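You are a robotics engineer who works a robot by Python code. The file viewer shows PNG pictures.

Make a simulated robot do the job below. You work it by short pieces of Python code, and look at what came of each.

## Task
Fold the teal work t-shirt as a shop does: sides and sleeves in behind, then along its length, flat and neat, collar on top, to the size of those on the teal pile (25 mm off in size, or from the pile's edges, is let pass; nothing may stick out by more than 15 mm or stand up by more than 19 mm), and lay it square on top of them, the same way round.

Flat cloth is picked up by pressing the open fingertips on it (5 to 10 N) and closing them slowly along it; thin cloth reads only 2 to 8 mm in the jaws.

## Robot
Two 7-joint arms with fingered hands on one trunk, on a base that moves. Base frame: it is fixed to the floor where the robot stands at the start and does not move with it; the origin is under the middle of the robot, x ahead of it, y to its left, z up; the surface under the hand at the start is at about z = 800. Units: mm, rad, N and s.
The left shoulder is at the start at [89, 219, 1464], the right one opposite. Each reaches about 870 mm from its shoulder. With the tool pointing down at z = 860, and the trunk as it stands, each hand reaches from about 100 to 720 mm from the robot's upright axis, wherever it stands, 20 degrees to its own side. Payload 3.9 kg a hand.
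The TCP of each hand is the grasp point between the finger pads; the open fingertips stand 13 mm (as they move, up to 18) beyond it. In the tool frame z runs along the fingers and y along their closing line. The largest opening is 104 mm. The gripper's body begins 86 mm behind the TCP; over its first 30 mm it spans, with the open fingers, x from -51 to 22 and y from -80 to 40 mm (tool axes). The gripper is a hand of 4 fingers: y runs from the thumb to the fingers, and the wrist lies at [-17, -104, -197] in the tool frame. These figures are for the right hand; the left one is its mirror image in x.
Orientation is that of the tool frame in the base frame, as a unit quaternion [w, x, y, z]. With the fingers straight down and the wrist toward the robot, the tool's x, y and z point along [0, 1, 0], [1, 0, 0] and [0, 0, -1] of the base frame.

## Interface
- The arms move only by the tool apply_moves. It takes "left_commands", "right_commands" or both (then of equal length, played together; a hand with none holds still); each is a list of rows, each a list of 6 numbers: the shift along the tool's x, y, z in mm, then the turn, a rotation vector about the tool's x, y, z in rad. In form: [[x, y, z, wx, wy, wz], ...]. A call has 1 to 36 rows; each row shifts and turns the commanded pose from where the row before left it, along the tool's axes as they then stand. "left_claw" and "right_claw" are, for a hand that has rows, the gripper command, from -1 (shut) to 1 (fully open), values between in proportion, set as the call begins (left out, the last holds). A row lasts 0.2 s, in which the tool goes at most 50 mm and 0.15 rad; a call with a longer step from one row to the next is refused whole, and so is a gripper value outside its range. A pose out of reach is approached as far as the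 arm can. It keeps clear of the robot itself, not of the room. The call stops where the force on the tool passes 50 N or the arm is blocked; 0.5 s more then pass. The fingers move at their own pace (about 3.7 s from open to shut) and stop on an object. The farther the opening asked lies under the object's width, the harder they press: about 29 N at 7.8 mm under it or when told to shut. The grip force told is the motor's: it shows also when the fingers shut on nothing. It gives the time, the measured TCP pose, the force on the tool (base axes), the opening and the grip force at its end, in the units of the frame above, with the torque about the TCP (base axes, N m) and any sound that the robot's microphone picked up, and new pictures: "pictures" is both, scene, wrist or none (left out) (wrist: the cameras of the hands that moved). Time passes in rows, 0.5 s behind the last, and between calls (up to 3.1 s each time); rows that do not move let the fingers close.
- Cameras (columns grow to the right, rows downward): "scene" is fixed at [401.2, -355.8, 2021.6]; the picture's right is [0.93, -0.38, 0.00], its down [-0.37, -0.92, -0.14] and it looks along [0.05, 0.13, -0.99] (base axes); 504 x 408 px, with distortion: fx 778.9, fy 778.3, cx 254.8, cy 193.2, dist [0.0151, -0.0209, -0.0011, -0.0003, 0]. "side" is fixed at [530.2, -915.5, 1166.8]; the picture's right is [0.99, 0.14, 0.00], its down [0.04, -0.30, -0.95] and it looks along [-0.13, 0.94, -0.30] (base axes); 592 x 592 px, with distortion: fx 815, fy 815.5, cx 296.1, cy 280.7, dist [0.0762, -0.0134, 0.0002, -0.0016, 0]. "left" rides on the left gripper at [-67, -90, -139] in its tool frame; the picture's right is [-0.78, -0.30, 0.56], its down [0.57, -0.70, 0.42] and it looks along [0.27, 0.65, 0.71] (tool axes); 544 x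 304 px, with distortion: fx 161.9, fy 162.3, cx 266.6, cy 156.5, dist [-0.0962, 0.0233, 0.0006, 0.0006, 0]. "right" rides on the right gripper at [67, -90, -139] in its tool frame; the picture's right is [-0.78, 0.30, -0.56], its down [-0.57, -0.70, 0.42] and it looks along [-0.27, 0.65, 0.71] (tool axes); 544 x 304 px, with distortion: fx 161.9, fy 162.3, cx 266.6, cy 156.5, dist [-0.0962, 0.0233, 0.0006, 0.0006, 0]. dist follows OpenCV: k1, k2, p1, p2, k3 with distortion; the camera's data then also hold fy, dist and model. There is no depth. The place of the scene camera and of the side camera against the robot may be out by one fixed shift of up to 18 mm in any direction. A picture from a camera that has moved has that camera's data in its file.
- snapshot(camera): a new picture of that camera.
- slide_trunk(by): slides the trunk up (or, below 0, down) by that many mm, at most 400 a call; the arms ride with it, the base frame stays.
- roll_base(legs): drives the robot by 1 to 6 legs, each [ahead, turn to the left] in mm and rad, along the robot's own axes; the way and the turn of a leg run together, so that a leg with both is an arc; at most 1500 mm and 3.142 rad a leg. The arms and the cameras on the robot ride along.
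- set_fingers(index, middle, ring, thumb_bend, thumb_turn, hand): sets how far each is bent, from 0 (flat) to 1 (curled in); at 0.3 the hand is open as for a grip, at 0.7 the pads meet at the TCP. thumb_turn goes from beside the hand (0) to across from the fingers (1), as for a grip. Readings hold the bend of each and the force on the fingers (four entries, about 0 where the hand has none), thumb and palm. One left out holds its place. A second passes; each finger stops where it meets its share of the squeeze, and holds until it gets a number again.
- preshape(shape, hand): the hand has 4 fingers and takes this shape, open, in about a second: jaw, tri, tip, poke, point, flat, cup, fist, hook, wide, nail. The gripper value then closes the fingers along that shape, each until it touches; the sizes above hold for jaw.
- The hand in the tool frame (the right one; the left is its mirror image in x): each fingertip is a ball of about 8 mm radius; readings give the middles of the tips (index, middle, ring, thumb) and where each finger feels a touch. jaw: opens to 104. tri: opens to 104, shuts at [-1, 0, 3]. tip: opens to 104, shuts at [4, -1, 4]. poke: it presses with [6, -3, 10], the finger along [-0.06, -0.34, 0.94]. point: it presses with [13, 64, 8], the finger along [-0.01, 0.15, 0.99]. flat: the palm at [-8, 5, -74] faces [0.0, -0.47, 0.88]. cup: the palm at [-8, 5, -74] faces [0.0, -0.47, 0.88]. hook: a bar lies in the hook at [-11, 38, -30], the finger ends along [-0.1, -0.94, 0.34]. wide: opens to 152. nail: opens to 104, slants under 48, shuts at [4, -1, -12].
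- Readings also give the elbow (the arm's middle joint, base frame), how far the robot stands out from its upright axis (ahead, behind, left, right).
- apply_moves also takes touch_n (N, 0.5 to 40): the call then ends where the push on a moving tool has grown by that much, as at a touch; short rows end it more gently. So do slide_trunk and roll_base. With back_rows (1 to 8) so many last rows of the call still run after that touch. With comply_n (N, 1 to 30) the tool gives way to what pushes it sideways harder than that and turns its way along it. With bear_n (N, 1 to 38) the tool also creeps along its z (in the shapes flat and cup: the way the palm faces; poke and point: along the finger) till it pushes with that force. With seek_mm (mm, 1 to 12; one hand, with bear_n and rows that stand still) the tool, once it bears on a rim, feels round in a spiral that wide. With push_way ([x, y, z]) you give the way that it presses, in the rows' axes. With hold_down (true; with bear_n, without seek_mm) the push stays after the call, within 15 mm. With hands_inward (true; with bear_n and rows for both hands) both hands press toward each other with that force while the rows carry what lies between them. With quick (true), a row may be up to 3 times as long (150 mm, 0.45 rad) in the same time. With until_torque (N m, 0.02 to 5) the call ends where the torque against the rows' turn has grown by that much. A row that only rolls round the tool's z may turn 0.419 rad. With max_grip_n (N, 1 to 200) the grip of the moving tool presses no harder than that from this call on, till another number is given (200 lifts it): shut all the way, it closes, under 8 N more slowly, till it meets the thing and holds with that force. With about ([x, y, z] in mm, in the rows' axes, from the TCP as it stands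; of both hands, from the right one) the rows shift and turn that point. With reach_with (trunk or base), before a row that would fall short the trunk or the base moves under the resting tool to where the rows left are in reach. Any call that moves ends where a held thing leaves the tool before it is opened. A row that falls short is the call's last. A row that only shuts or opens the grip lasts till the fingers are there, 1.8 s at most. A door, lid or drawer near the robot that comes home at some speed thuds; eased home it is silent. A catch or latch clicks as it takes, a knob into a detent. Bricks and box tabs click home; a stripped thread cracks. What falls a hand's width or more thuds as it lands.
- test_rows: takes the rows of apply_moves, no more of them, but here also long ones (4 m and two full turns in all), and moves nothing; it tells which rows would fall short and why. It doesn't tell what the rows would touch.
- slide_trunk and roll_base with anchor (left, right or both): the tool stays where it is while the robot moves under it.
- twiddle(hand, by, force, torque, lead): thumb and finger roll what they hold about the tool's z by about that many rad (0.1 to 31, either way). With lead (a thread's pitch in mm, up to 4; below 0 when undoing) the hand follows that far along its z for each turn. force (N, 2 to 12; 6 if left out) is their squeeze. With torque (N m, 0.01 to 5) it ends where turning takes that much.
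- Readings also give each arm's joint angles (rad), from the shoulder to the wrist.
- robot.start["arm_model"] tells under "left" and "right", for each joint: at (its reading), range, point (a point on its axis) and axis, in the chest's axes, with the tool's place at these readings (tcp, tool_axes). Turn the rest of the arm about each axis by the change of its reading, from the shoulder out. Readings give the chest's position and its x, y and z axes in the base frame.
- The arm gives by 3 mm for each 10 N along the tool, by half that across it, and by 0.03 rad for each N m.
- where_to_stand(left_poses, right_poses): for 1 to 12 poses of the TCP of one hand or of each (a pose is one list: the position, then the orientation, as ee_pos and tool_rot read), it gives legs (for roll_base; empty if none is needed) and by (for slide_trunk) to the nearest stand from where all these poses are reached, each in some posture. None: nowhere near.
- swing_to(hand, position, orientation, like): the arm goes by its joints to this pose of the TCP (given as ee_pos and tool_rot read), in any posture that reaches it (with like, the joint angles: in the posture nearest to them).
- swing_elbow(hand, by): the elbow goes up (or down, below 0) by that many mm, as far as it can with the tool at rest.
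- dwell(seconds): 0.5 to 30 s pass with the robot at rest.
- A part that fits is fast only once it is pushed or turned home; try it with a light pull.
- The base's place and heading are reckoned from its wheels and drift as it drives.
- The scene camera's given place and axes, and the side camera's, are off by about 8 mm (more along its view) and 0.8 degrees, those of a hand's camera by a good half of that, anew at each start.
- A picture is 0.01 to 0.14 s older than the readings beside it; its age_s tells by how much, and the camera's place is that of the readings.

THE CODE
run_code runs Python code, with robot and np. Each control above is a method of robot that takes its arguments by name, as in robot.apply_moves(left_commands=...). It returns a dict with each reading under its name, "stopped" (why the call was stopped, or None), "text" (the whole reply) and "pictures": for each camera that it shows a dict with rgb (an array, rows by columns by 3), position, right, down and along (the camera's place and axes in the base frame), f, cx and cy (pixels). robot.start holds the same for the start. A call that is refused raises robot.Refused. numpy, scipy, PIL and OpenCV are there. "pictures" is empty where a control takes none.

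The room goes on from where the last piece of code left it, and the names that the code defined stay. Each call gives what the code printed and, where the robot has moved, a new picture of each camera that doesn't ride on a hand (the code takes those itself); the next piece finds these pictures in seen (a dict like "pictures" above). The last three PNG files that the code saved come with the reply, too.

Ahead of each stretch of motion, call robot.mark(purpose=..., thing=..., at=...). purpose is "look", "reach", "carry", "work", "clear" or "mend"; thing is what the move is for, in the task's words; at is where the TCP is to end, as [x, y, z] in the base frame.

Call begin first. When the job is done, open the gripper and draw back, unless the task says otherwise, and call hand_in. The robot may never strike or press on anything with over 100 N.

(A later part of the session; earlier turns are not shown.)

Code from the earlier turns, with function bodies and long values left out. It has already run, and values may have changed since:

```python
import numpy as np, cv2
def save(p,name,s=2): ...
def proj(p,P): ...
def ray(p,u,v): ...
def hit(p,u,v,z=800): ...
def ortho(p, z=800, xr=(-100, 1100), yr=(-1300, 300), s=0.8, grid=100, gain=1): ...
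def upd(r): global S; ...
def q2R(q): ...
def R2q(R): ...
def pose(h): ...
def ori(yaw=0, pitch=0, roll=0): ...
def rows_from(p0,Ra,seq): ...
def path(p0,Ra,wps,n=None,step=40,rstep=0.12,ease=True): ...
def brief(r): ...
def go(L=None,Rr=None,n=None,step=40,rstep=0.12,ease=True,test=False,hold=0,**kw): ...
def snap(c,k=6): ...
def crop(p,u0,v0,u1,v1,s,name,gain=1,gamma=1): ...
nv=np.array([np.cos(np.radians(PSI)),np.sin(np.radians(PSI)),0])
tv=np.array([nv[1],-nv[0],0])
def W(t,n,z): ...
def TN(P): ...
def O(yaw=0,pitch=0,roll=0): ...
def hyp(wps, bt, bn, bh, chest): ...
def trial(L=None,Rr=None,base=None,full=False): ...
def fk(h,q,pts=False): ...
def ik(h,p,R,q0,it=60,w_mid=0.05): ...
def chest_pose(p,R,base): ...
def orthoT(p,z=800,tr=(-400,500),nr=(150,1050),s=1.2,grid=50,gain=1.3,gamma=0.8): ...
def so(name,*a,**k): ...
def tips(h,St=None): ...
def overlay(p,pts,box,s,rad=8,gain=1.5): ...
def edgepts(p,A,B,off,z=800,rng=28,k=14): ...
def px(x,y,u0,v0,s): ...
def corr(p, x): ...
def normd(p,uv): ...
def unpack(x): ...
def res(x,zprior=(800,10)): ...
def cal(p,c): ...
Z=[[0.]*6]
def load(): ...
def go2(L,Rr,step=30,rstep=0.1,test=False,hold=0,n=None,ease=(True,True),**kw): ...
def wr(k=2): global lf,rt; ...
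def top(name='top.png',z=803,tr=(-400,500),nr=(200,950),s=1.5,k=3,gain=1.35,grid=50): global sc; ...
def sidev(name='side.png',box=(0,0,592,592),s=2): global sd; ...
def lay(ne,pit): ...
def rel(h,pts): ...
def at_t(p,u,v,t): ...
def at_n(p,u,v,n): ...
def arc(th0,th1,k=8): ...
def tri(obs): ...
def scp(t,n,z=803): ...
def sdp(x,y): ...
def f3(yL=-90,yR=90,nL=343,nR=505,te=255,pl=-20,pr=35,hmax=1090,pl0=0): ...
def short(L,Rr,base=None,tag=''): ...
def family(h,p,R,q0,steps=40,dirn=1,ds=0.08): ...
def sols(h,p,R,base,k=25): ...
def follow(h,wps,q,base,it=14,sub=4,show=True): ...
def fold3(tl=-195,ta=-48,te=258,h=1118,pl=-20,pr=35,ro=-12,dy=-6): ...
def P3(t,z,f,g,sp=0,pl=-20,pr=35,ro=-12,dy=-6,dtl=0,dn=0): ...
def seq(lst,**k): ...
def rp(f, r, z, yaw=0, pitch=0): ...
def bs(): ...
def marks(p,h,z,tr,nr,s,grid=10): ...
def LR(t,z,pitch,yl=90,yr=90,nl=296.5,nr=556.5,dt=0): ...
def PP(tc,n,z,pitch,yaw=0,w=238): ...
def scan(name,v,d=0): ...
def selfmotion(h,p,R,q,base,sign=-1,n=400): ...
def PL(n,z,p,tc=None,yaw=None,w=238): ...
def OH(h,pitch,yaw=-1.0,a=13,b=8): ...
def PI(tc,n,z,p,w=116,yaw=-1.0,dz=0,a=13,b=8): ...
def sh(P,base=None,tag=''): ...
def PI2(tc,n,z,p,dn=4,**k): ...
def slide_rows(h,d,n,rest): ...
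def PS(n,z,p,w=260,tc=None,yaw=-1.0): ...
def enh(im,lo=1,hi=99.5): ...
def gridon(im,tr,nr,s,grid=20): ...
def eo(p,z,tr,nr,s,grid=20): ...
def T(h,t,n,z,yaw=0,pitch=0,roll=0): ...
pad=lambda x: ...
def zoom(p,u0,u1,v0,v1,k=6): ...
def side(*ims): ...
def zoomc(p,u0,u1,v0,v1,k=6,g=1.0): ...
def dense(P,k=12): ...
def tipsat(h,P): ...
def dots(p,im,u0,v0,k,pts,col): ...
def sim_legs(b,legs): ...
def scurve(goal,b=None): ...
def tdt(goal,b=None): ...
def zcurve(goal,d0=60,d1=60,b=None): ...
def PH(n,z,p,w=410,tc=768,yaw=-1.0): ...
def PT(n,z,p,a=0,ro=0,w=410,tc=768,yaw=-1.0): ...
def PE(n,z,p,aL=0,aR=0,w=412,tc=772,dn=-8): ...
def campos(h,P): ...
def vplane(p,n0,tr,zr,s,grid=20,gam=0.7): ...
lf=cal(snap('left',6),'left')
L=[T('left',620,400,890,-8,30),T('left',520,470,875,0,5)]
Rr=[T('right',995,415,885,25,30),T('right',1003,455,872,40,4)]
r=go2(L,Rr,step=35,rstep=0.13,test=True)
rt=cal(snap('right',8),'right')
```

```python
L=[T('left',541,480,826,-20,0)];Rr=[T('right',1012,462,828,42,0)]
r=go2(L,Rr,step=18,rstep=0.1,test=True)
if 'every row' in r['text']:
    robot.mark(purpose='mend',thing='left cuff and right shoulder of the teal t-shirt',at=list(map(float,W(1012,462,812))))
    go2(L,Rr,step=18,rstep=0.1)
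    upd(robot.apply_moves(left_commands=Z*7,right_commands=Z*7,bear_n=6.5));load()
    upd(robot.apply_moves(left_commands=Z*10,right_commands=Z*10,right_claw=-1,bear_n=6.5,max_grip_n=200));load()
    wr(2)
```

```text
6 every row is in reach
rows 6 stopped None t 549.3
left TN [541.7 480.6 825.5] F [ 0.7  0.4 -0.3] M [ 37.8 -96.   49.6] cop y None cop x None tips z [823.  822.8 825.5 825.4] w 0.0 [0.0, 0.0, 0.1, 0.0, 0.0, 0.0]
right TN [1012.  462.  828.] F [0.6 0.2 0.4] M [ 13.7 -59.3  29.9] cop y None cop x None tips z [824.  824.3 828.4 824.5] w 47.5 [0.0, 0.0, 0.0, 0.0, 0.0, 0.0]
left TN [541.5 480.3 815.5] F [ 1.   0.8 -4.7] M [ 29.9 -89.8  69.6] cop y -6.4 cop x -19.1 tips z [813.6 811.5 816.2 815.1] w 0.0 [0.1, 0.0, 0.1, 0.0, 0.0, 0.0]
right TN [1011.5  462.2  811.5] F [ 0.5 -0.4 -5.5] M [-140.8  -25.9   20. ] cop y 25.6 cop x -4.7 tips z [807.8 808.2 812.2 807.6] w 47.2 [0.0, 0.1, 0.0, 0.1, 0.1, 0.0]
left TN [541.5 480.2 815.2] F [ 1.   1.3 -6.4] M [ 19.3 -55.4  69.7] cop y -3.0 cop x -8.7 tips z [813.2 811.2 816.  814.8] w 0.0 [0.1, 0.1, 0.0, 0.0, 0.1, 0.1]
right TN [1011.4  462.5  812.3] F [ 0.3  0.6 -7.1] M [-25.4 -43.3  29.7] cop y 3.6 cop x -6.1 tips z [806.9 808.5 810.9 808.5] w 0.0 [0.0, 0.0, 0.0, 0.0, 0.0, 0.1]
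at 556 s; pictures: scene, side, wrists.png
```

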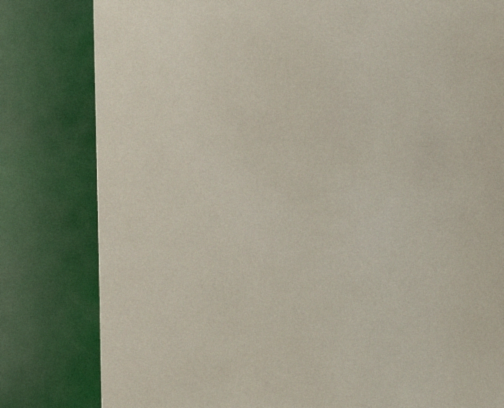

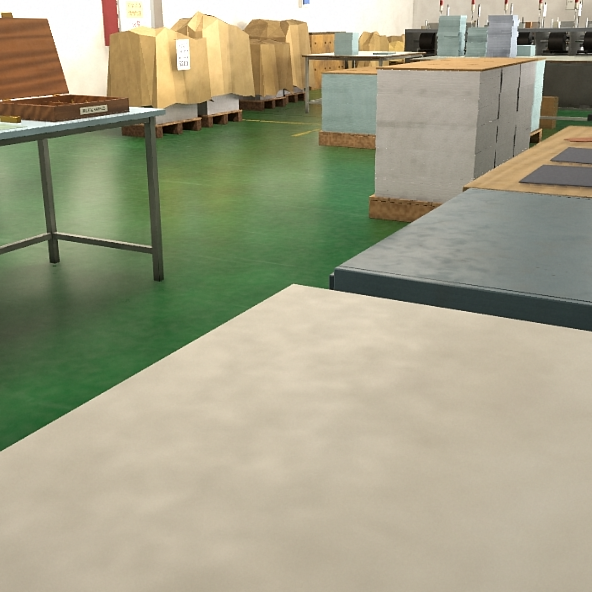

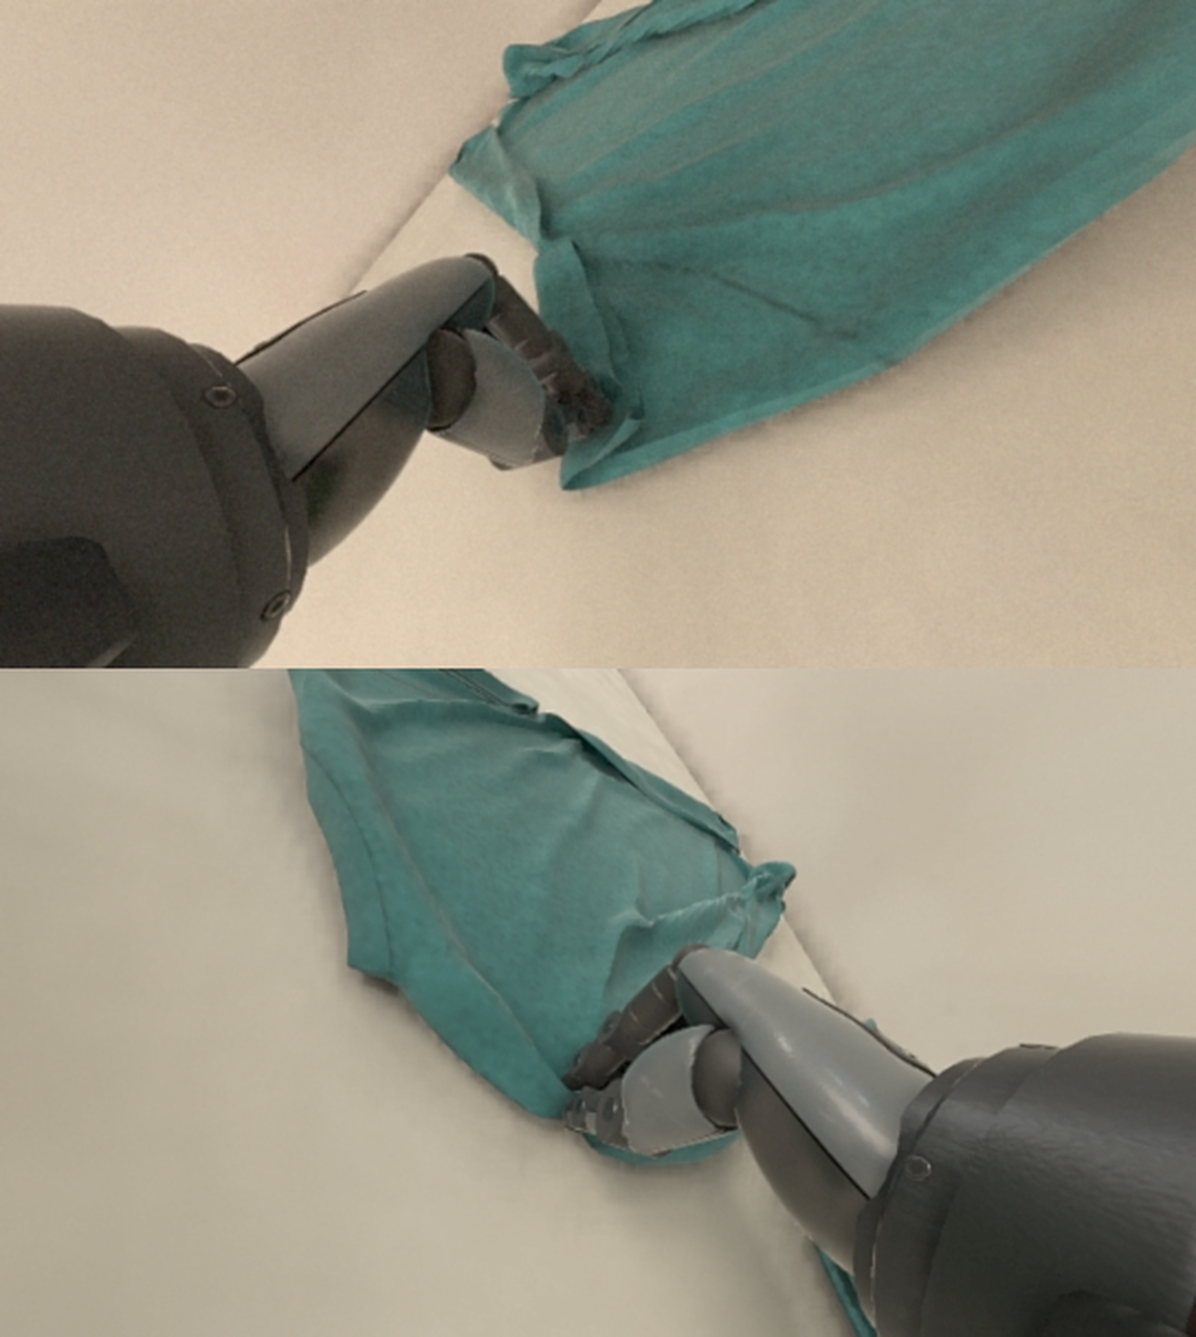

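```python
L=[T('left',535,478,814.2,-20,0),T('left',497,460,814.0,-20,0)];Rr=[T('right',1005,452,845,40,0),T('right',975,412,868,30,0)]
robot.mark(purpose='mend',thing='collar end of the teal t-shirt',at=list(map(float,W(945,372,868))))
go2(L,Rr,step=14,rstep=0.1);wr(2)
```

```text
rows 9 stopped None t 558.1
left TN [498.5 461.6 815.5] F [-1.1  1.1 -7.4] M [-38.2 -46.6  69.8] cop y 5.2 cop x -6.3 tips z [813.6 811.4 816.1 815.1] w 0.0 [0.1, 0.1, 0.0, 0.0, 0.0, 0.0]
right TN [976.  411.7 864. ] F [0.6 0.5 0.6] M [  9.  -49.2   0.3] cop y None cop x None tips z [859.2 859.3 862.5 861. ] w 0.0 [0.1, 0.1, 0.0, 0.0, 0.0, 0.1]
at 561 s; pictures: scene, side, wrists.png
```

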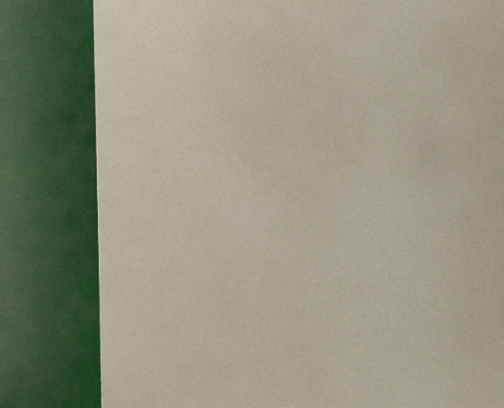

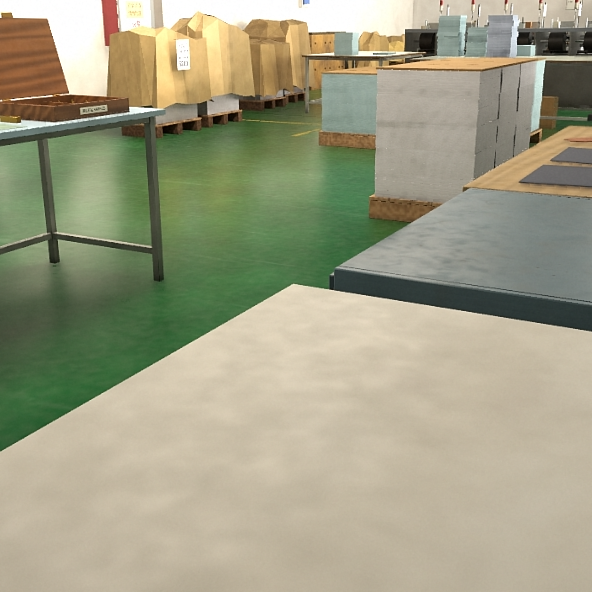

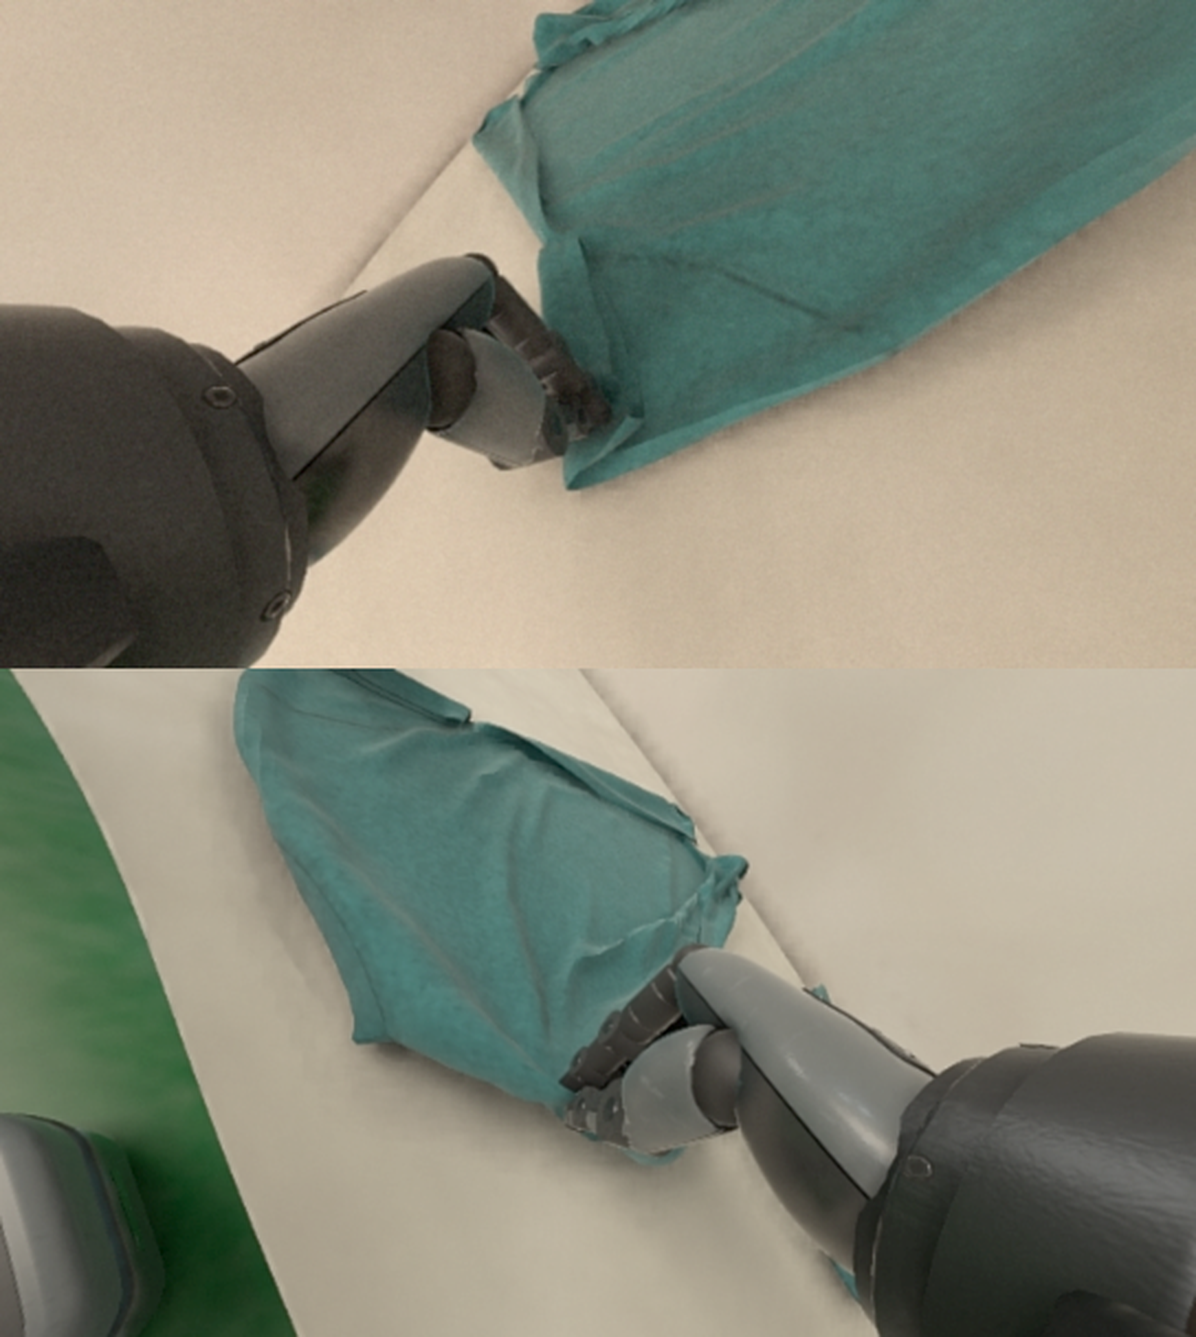

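```python
L=[T('left',452,440,815.5,-20,0)];Rr=[T('right',942,372,872,20,0)]
go2(L,Rr,step=14,rstep=0.1);wr(2)
save(side(eo(lf,804,(400,1050),(250,1050),1.15,50),eo(rt,804,(400,1050),(250,1050),1.15,50)),'o.png',1)
```

```text
rows 6 stopped None t 566.1
left TN [452.4 440.3 815.4] F [-1.5  1.6 -9.2] M [-16.7 -51.6  89.8] cop y 1.8 cop x -5.6 tips z [813.5 811.4 816.1 815. ] w 0.0 [0.0, 0.0, 0.0, 0.1, 0.1, 0.0]
right TN [941.9 371.  872. ] F [0.7 0.4 0.3] M [  0.6 -40.  -10. ] cop y None cop x None tips z [867.2 867.3 870.5 868.6] w 0.0 [0.0, 0.0, 0.0, 0.0, 0.0, 0.1]
at 567 s; pictures: scene, side, wrists.png, o.png
```

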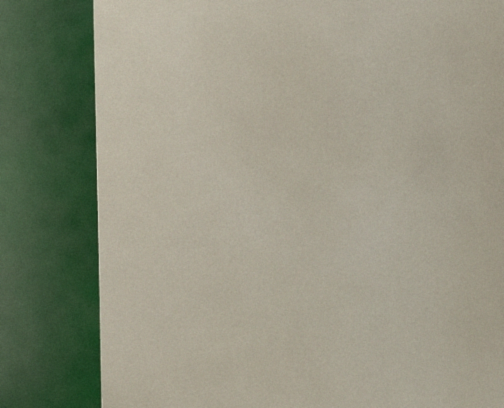

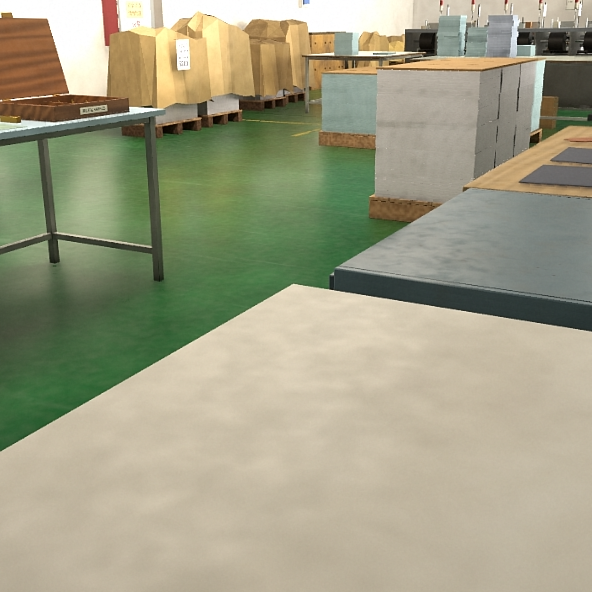

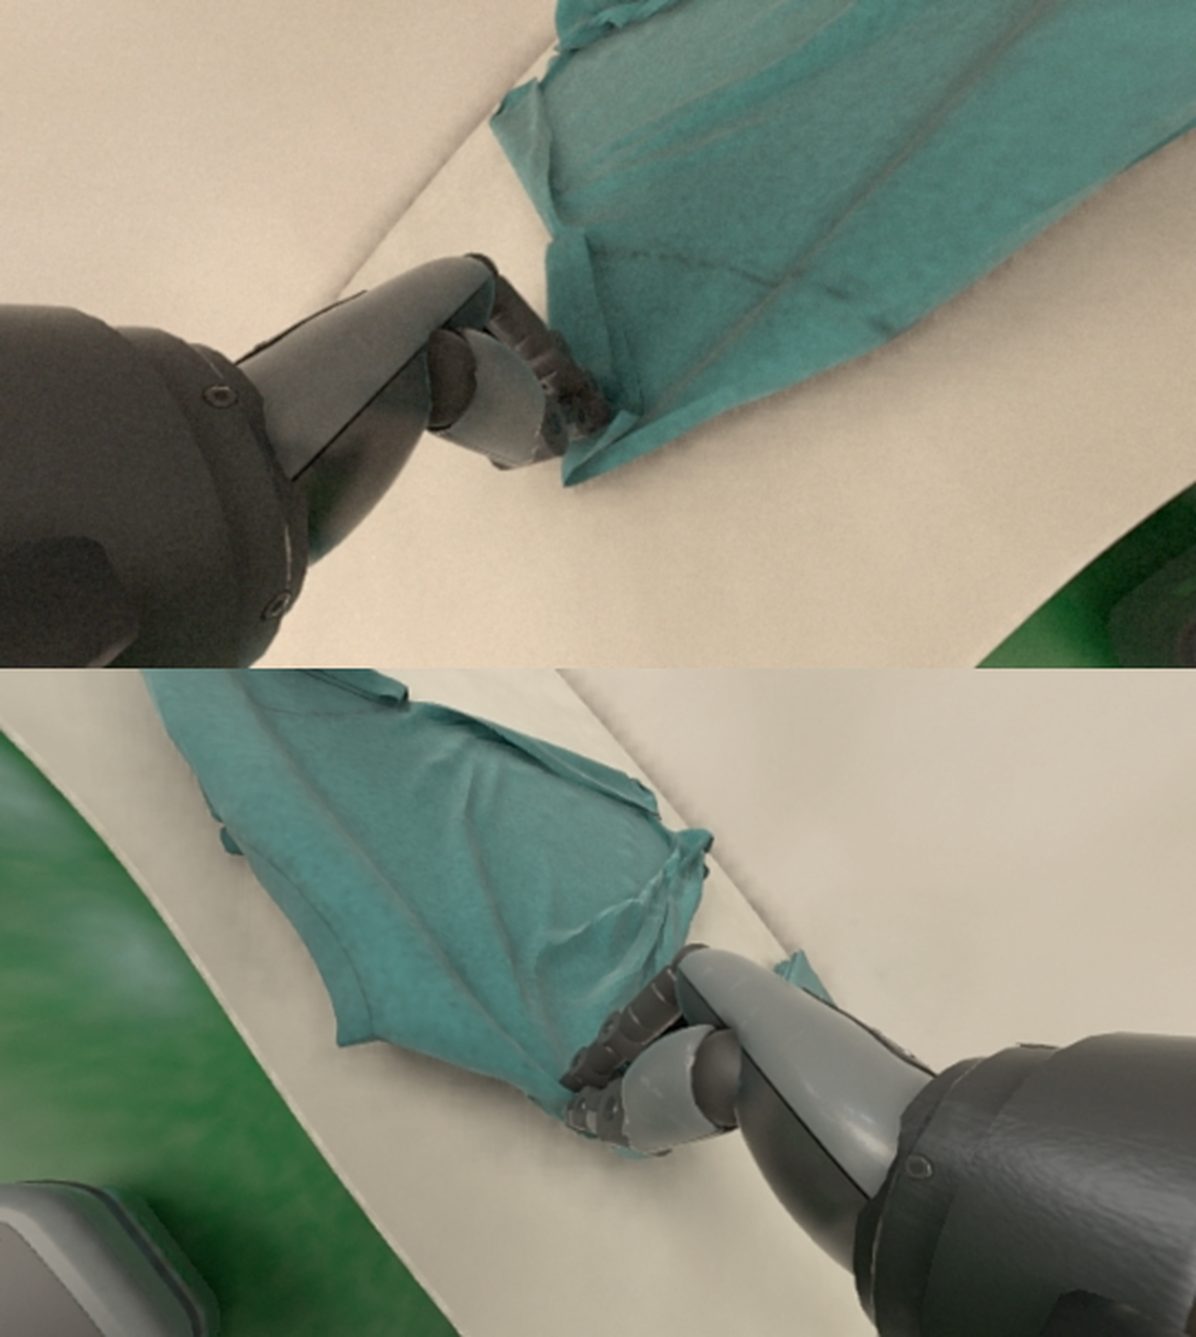

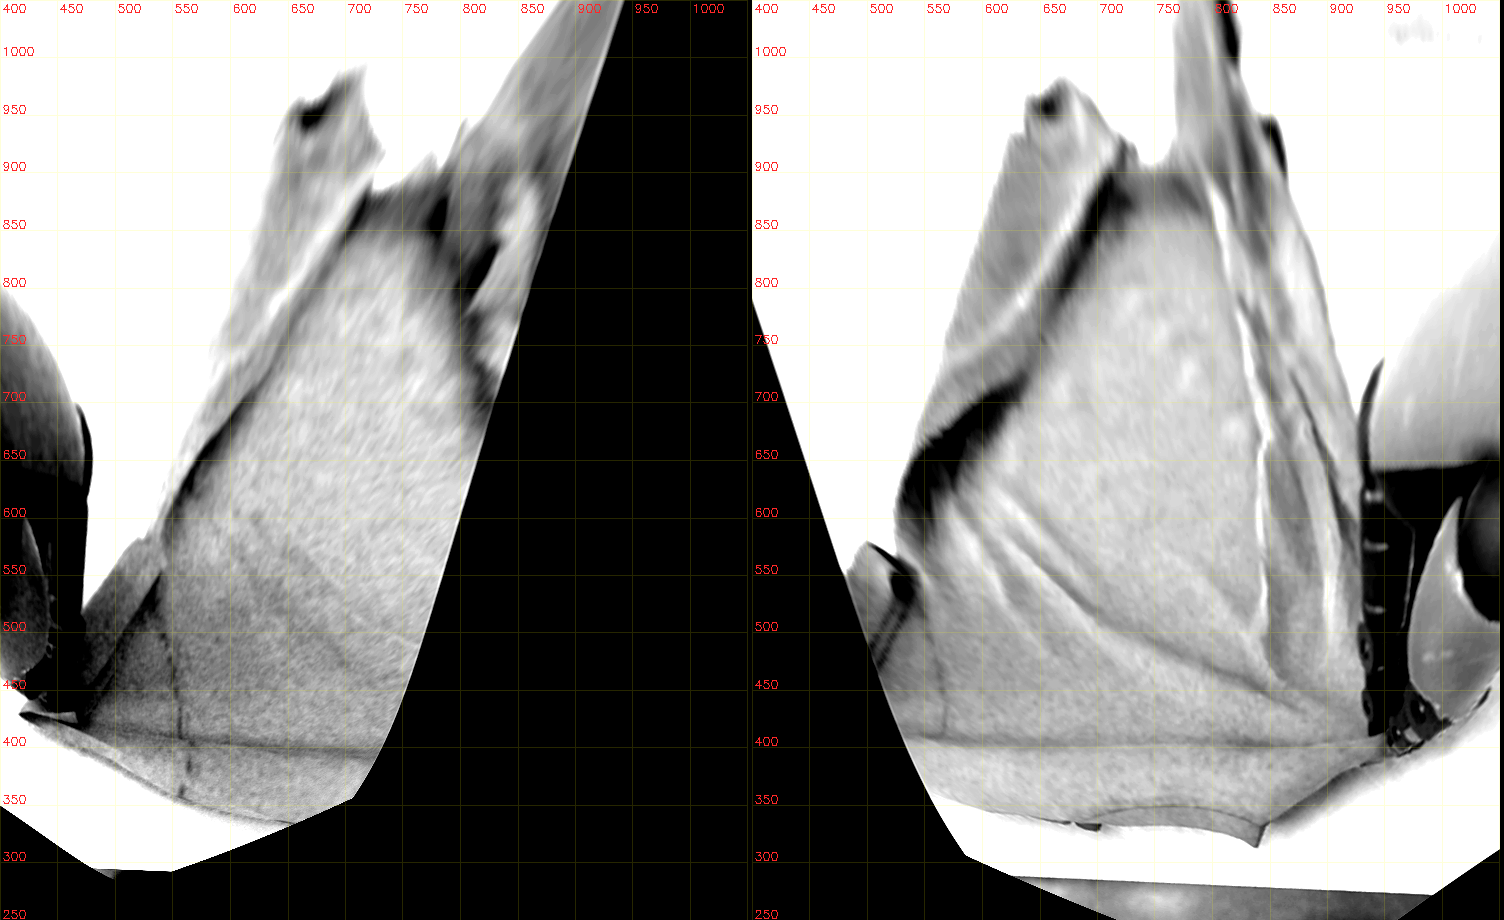

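```python
L=[T('left',470,425,850,-20,2),T('left',566,352,868,-18,4)]
r=go(L=L,step=25,test=True)
if 'every row' in r['text']:
    robot.mark(purpose='reach',thing='left shoulder of the teal t-shirt',at=list(map(float,W(574,358,814))))
    upd(robot.apply_moves(left_commands=slide_rows('left',W(0,0,14),2,0)))
    go(L=L,step=22,left_claw=-0.1);load();wr(3)
    save(side(marks(lf,'left',808,(480,840),(270,560),2.2,20),marks(rt,'right',815,(640,1000),(270,560),2.2,20)),'o.png',1)
```

```text
9 every row is in reach
left fingertips at the last pose, as now bent (base frame): [[137.0, -652.0, 862.0], [154.0, -644.0, 861.0], [160.0, -626.0, 864.0], [145.0, -646.0, 864.0]]
stopped: None
left pos [ 142.7 -651.7  869.1] F [0.9, 0.5, 0.1] w 45.8 gf 0.1
right pos [   36.5 -1011.5   871.6] F [0.2, 0.6, -0.4] w 0.0 gf 29.1
base [-398.1, -676.2, -0.373] chest [-398.3, -680.1, 1249.6] t 570.5
left TN [566.7 352.1 869.1] F [ 0.9  0.4 -0.1] M [  58.7 -125.7   71.8] cop y None cop x None tips z [867.4 867.3 870.6 864.2] w 45.8 [0.0, 0.0, 0.1, 0.0, 0.0, 0.0]
right TN [941.3 372.1 871.6] F [0.6 0.2 0.4] M [ -9.3 -50.1  10.1] cop y None cop x None tips z [866.8 866.9 870.1 868.2] w 0.0 [0.0, 0.0, 0.1, 0.0, 0.0, 0.1]
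at 571 s; pictures: scene, side, wrists.png, o.png
```

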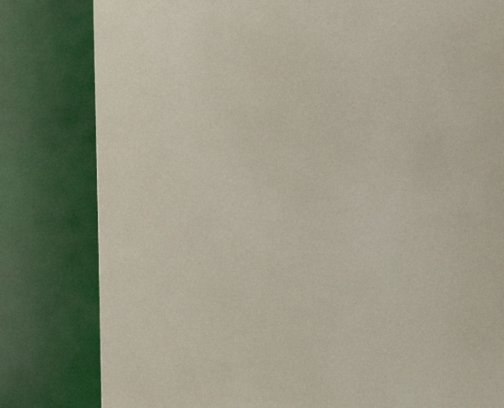

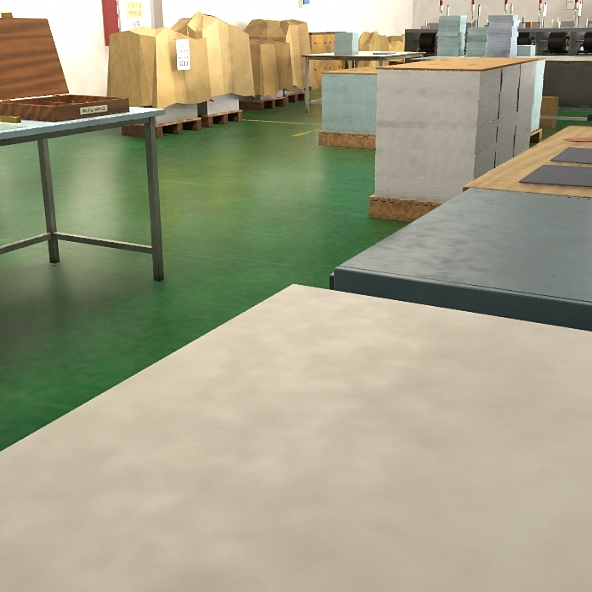

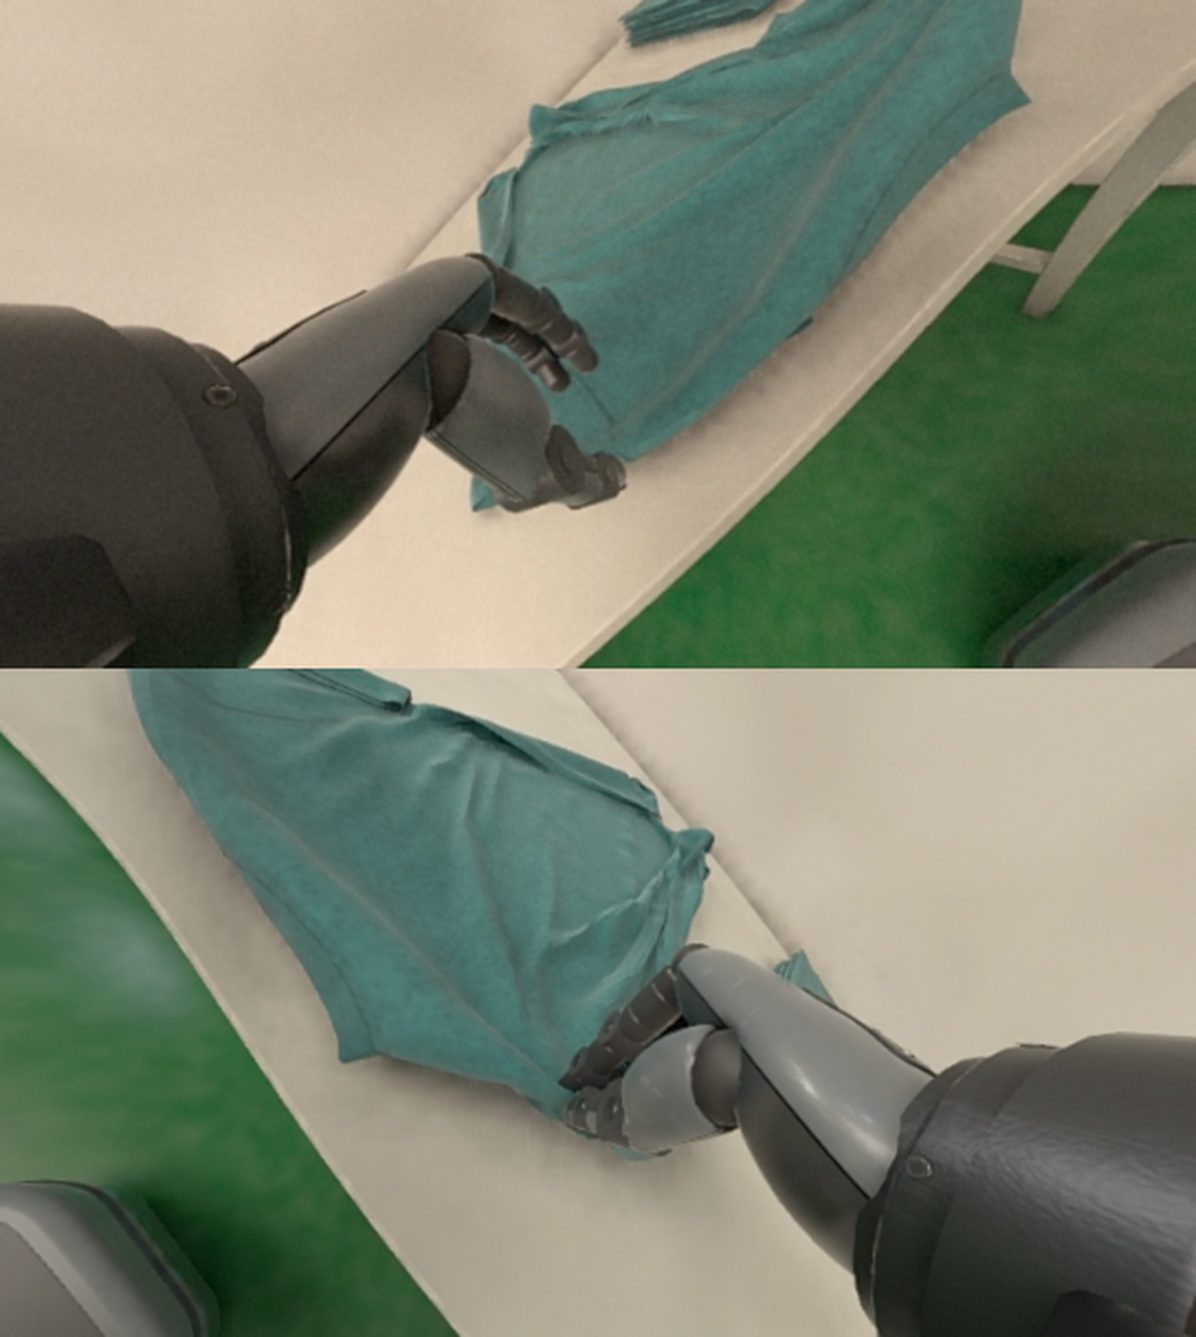

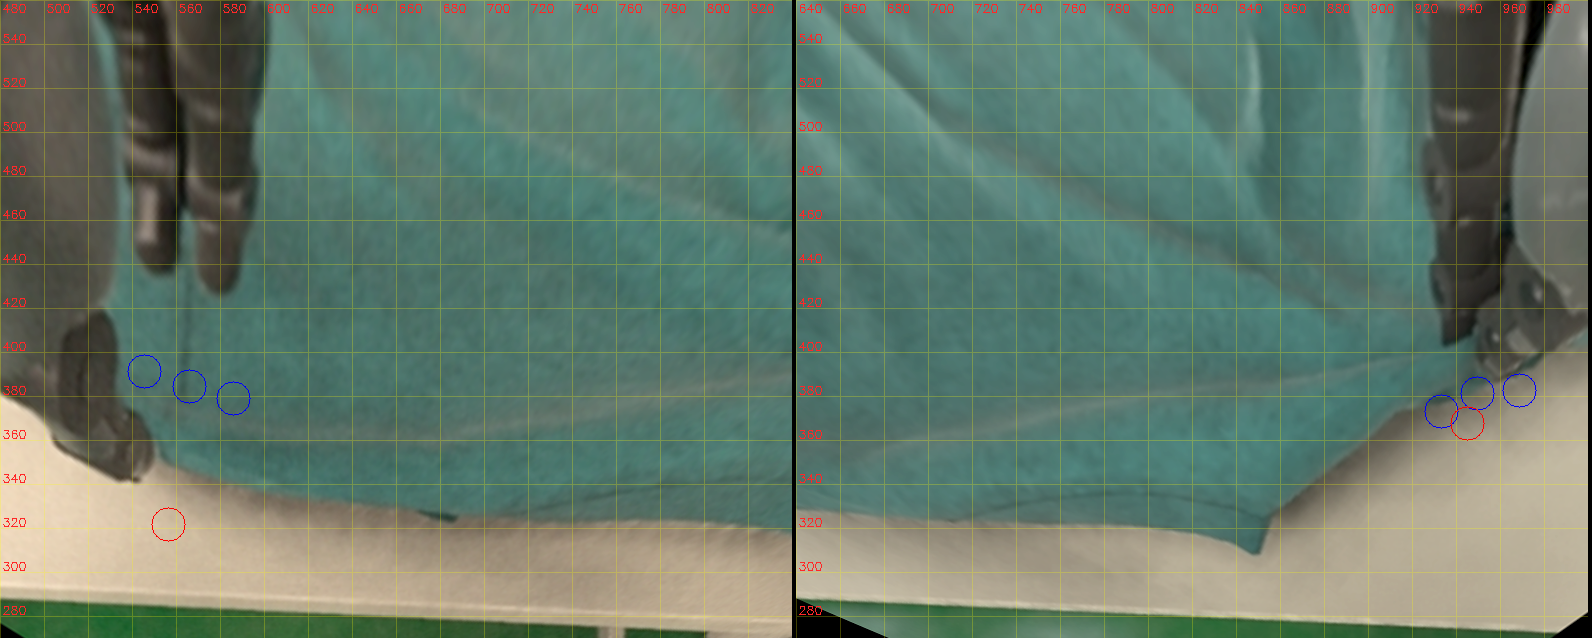

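```python
robot.mark(purpose='mend',thing='shoulders of the teal t-shirt',at=list(map(float,W(570,350,814))))
go(L=[T('left',569,351,826,-17,0)],step=16)
upd(robot.apply_moves(left_commands=Z*6,bear_n=6.5));load()
upd(robot.apply_moves(left_commands=Z*10,left_claw=-1,bear_n=6.5,max_grip_n=200));load()
L=[T('left',567,351,850,-16,8),T('left',563,372,935,-12,42)];Rr=[T('right',943,372,880,18,8),T('right',947,372,935,12,42)]
r=go2(L,Rr,step=18,rstep=0.1,test=True)
if 'every row' in r['text']:
    go2(L,Rr,step=18,rstep=0.1);wr(3)
```

```text
stopped: None
left pos [ 141.5 -652.9  825.6] F [0.8, 0.4, 0.4] w 45.8 gf 0.1
right pos [   36.4 -1011.5   871.7] F [0.3, 0.5, -0.3] w 0.0 gf 29.3
base [-398.1, -676.2, -0.373] chest [-398.5, -680.1, 1249.6] t 572.1
left TN [568.9 352.  813.6] F [ 1.   0.2 -4.3] M [-43.5 -92.4  49.6] cop y 10.1 cop x -21.5 tips z [809.7 810.1 813.1 810.7] w 45.5 [0.0, 0.1, 0.1, 0.0, 0.0, 0.1]
right TN [941.6 371.5 872. ] F [0.5 0.1 0.4] M [-19.4 -40.3   0. ] cop y None cop x None tips z [867.2 867.3 870.5 868.6] w 0.0 [0.1, 0.0, 0.0, 0.1, 0.1, 0.1]
left TN [570.  352.6 813.7] F [-0.4  0.9 -7.3] M [ 34.5 -88.2  49.2] cop y -4.7 cop x -12.1 tips z [809.7 809.7 813.7 811.2] w 0.0 [0.1, 0.0, 0.0, 0.1, 0.0, 0.0]
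right TN [941.8 371.5 871.8] F [1.  0.3 0.4] M [  0.7 -50.   10. ] cop y None cop x None tips z [867.  867.1 870.3 868.4] w 0.0 [0.0, 0.1, 0.1, 0.1, 0.0, 0.1]
11 every row is in reach
rows 11 stopped None t 580.9
left TN [562.4 371.2 930.7] F [0.1 0.5 0.8] M [  16.3 -164.1   81.8] cop y None cop x None tips z [929.7 932.8 931.  923.8] w 0.0 [0.0, 0.0, 0.2, 0.0, 0.1, 0.1]
right TN [946.1 372.7 935.4] F [1.7 0.4 0.9] M [-34.9 -86.6  43.3] cop y None cop x None tips z [934.3 935.7 934.4 929. ] w 0.0 [0.0, 0.1, 0.0, 0.0, 0.0, 0.0]
at 581 s; pictures: scene, side, wrists.png
```

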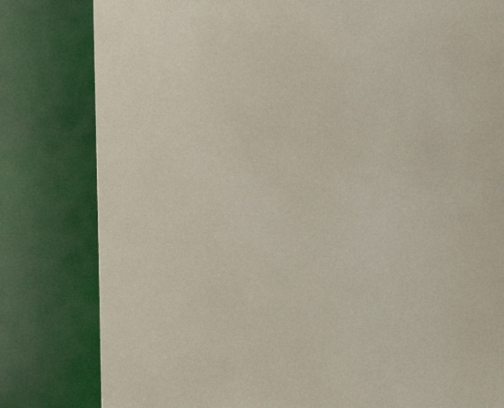

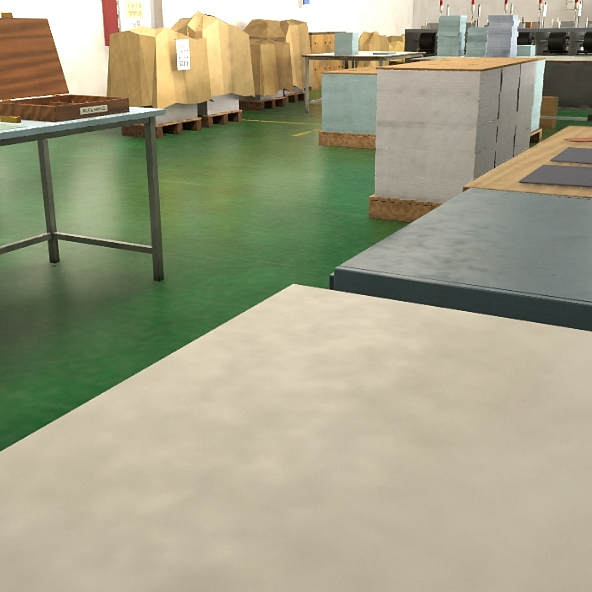

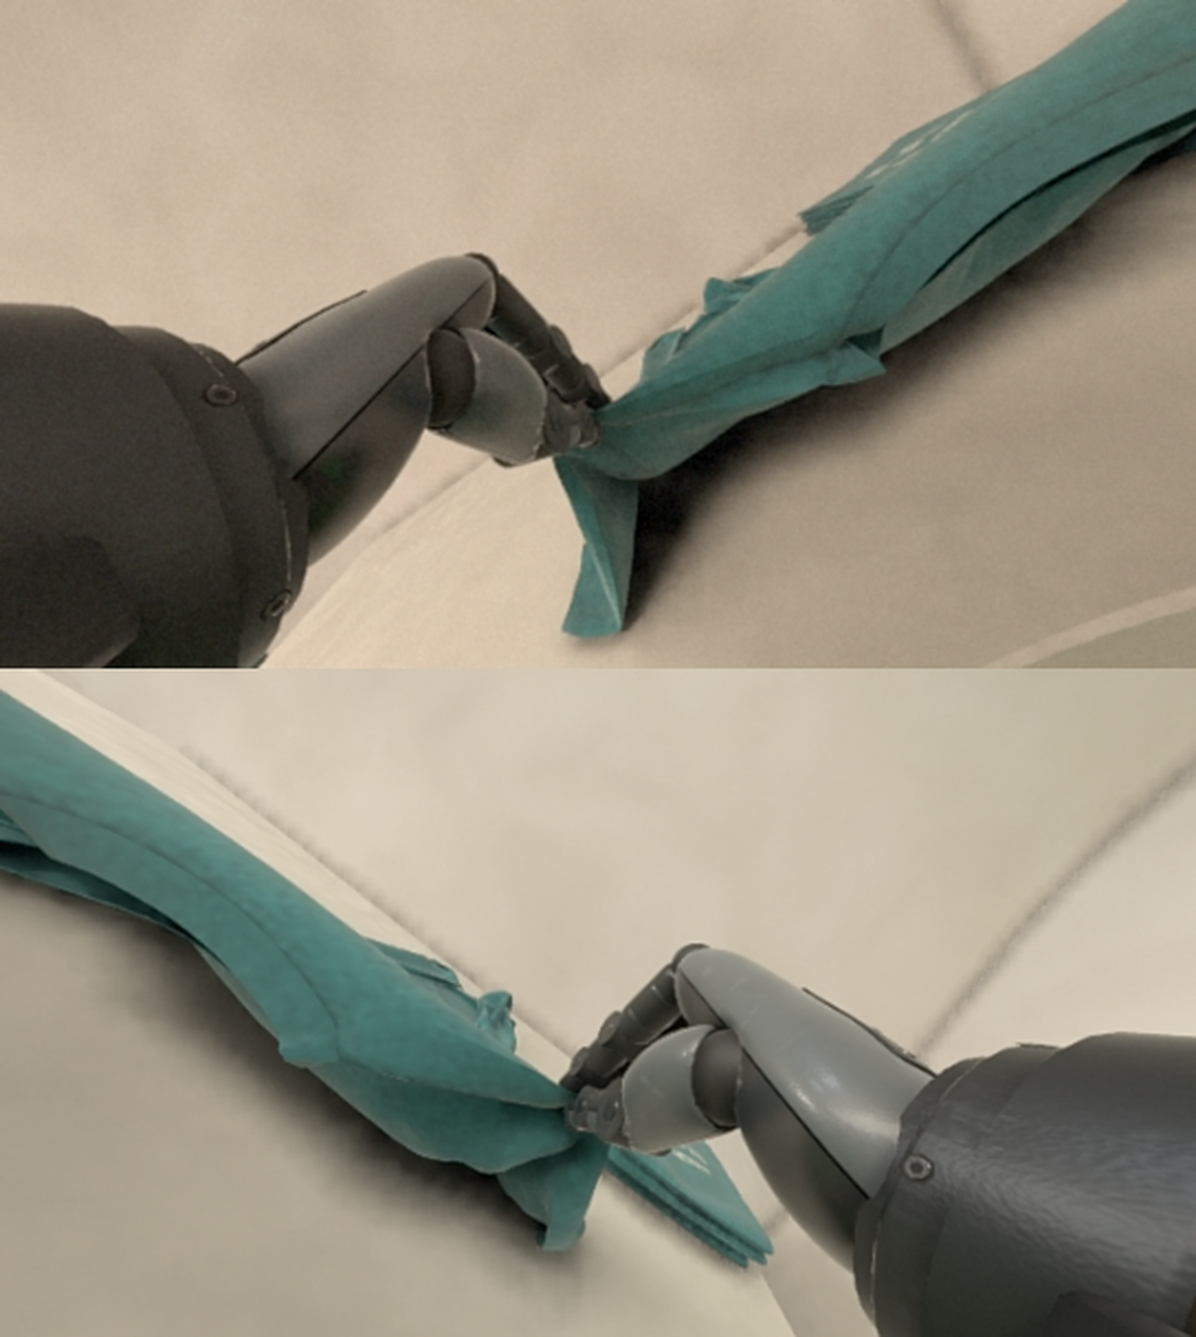

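```python
lf=cal(snap('left',6),'left');rt=cal(snap('right',6),'right')
print(TN(lf['position']),TN(rt['position']))
save(np.vstack([vplane(lf,360,(500,1020),(800,960),3.0),vplane(rt,360,(500,1020),(800,960),3.0)]),'o.png',1)
```

```text
[594.2 199.4 977.2] [912.1 199.4 985.9]
at 581 s; pictures: o.png
```

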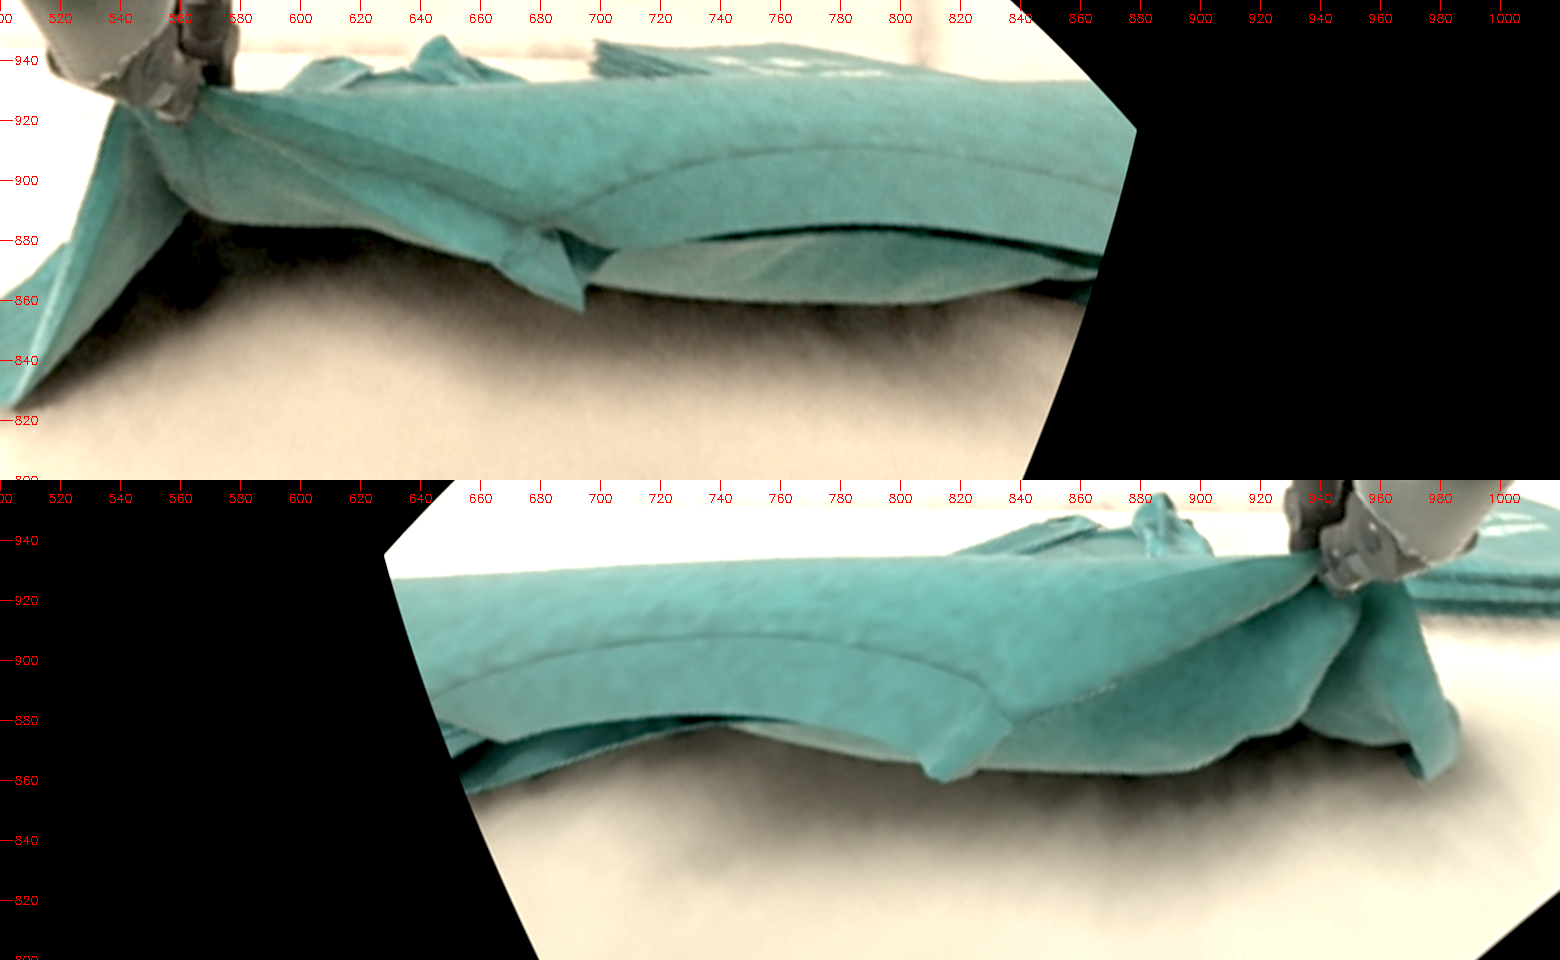

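```python
save(side(zoomc(lf,280,380,90,190,7),zoomc(rt,160,260,110,210,7)),'a.png',1)
print(tri([(lf,(323,127)),(rt,(229,147))]))
```

```text
(array([803.9, 836. , 861.2]), [0.5, 0.5])
at 581 s; pictures: a.png
```

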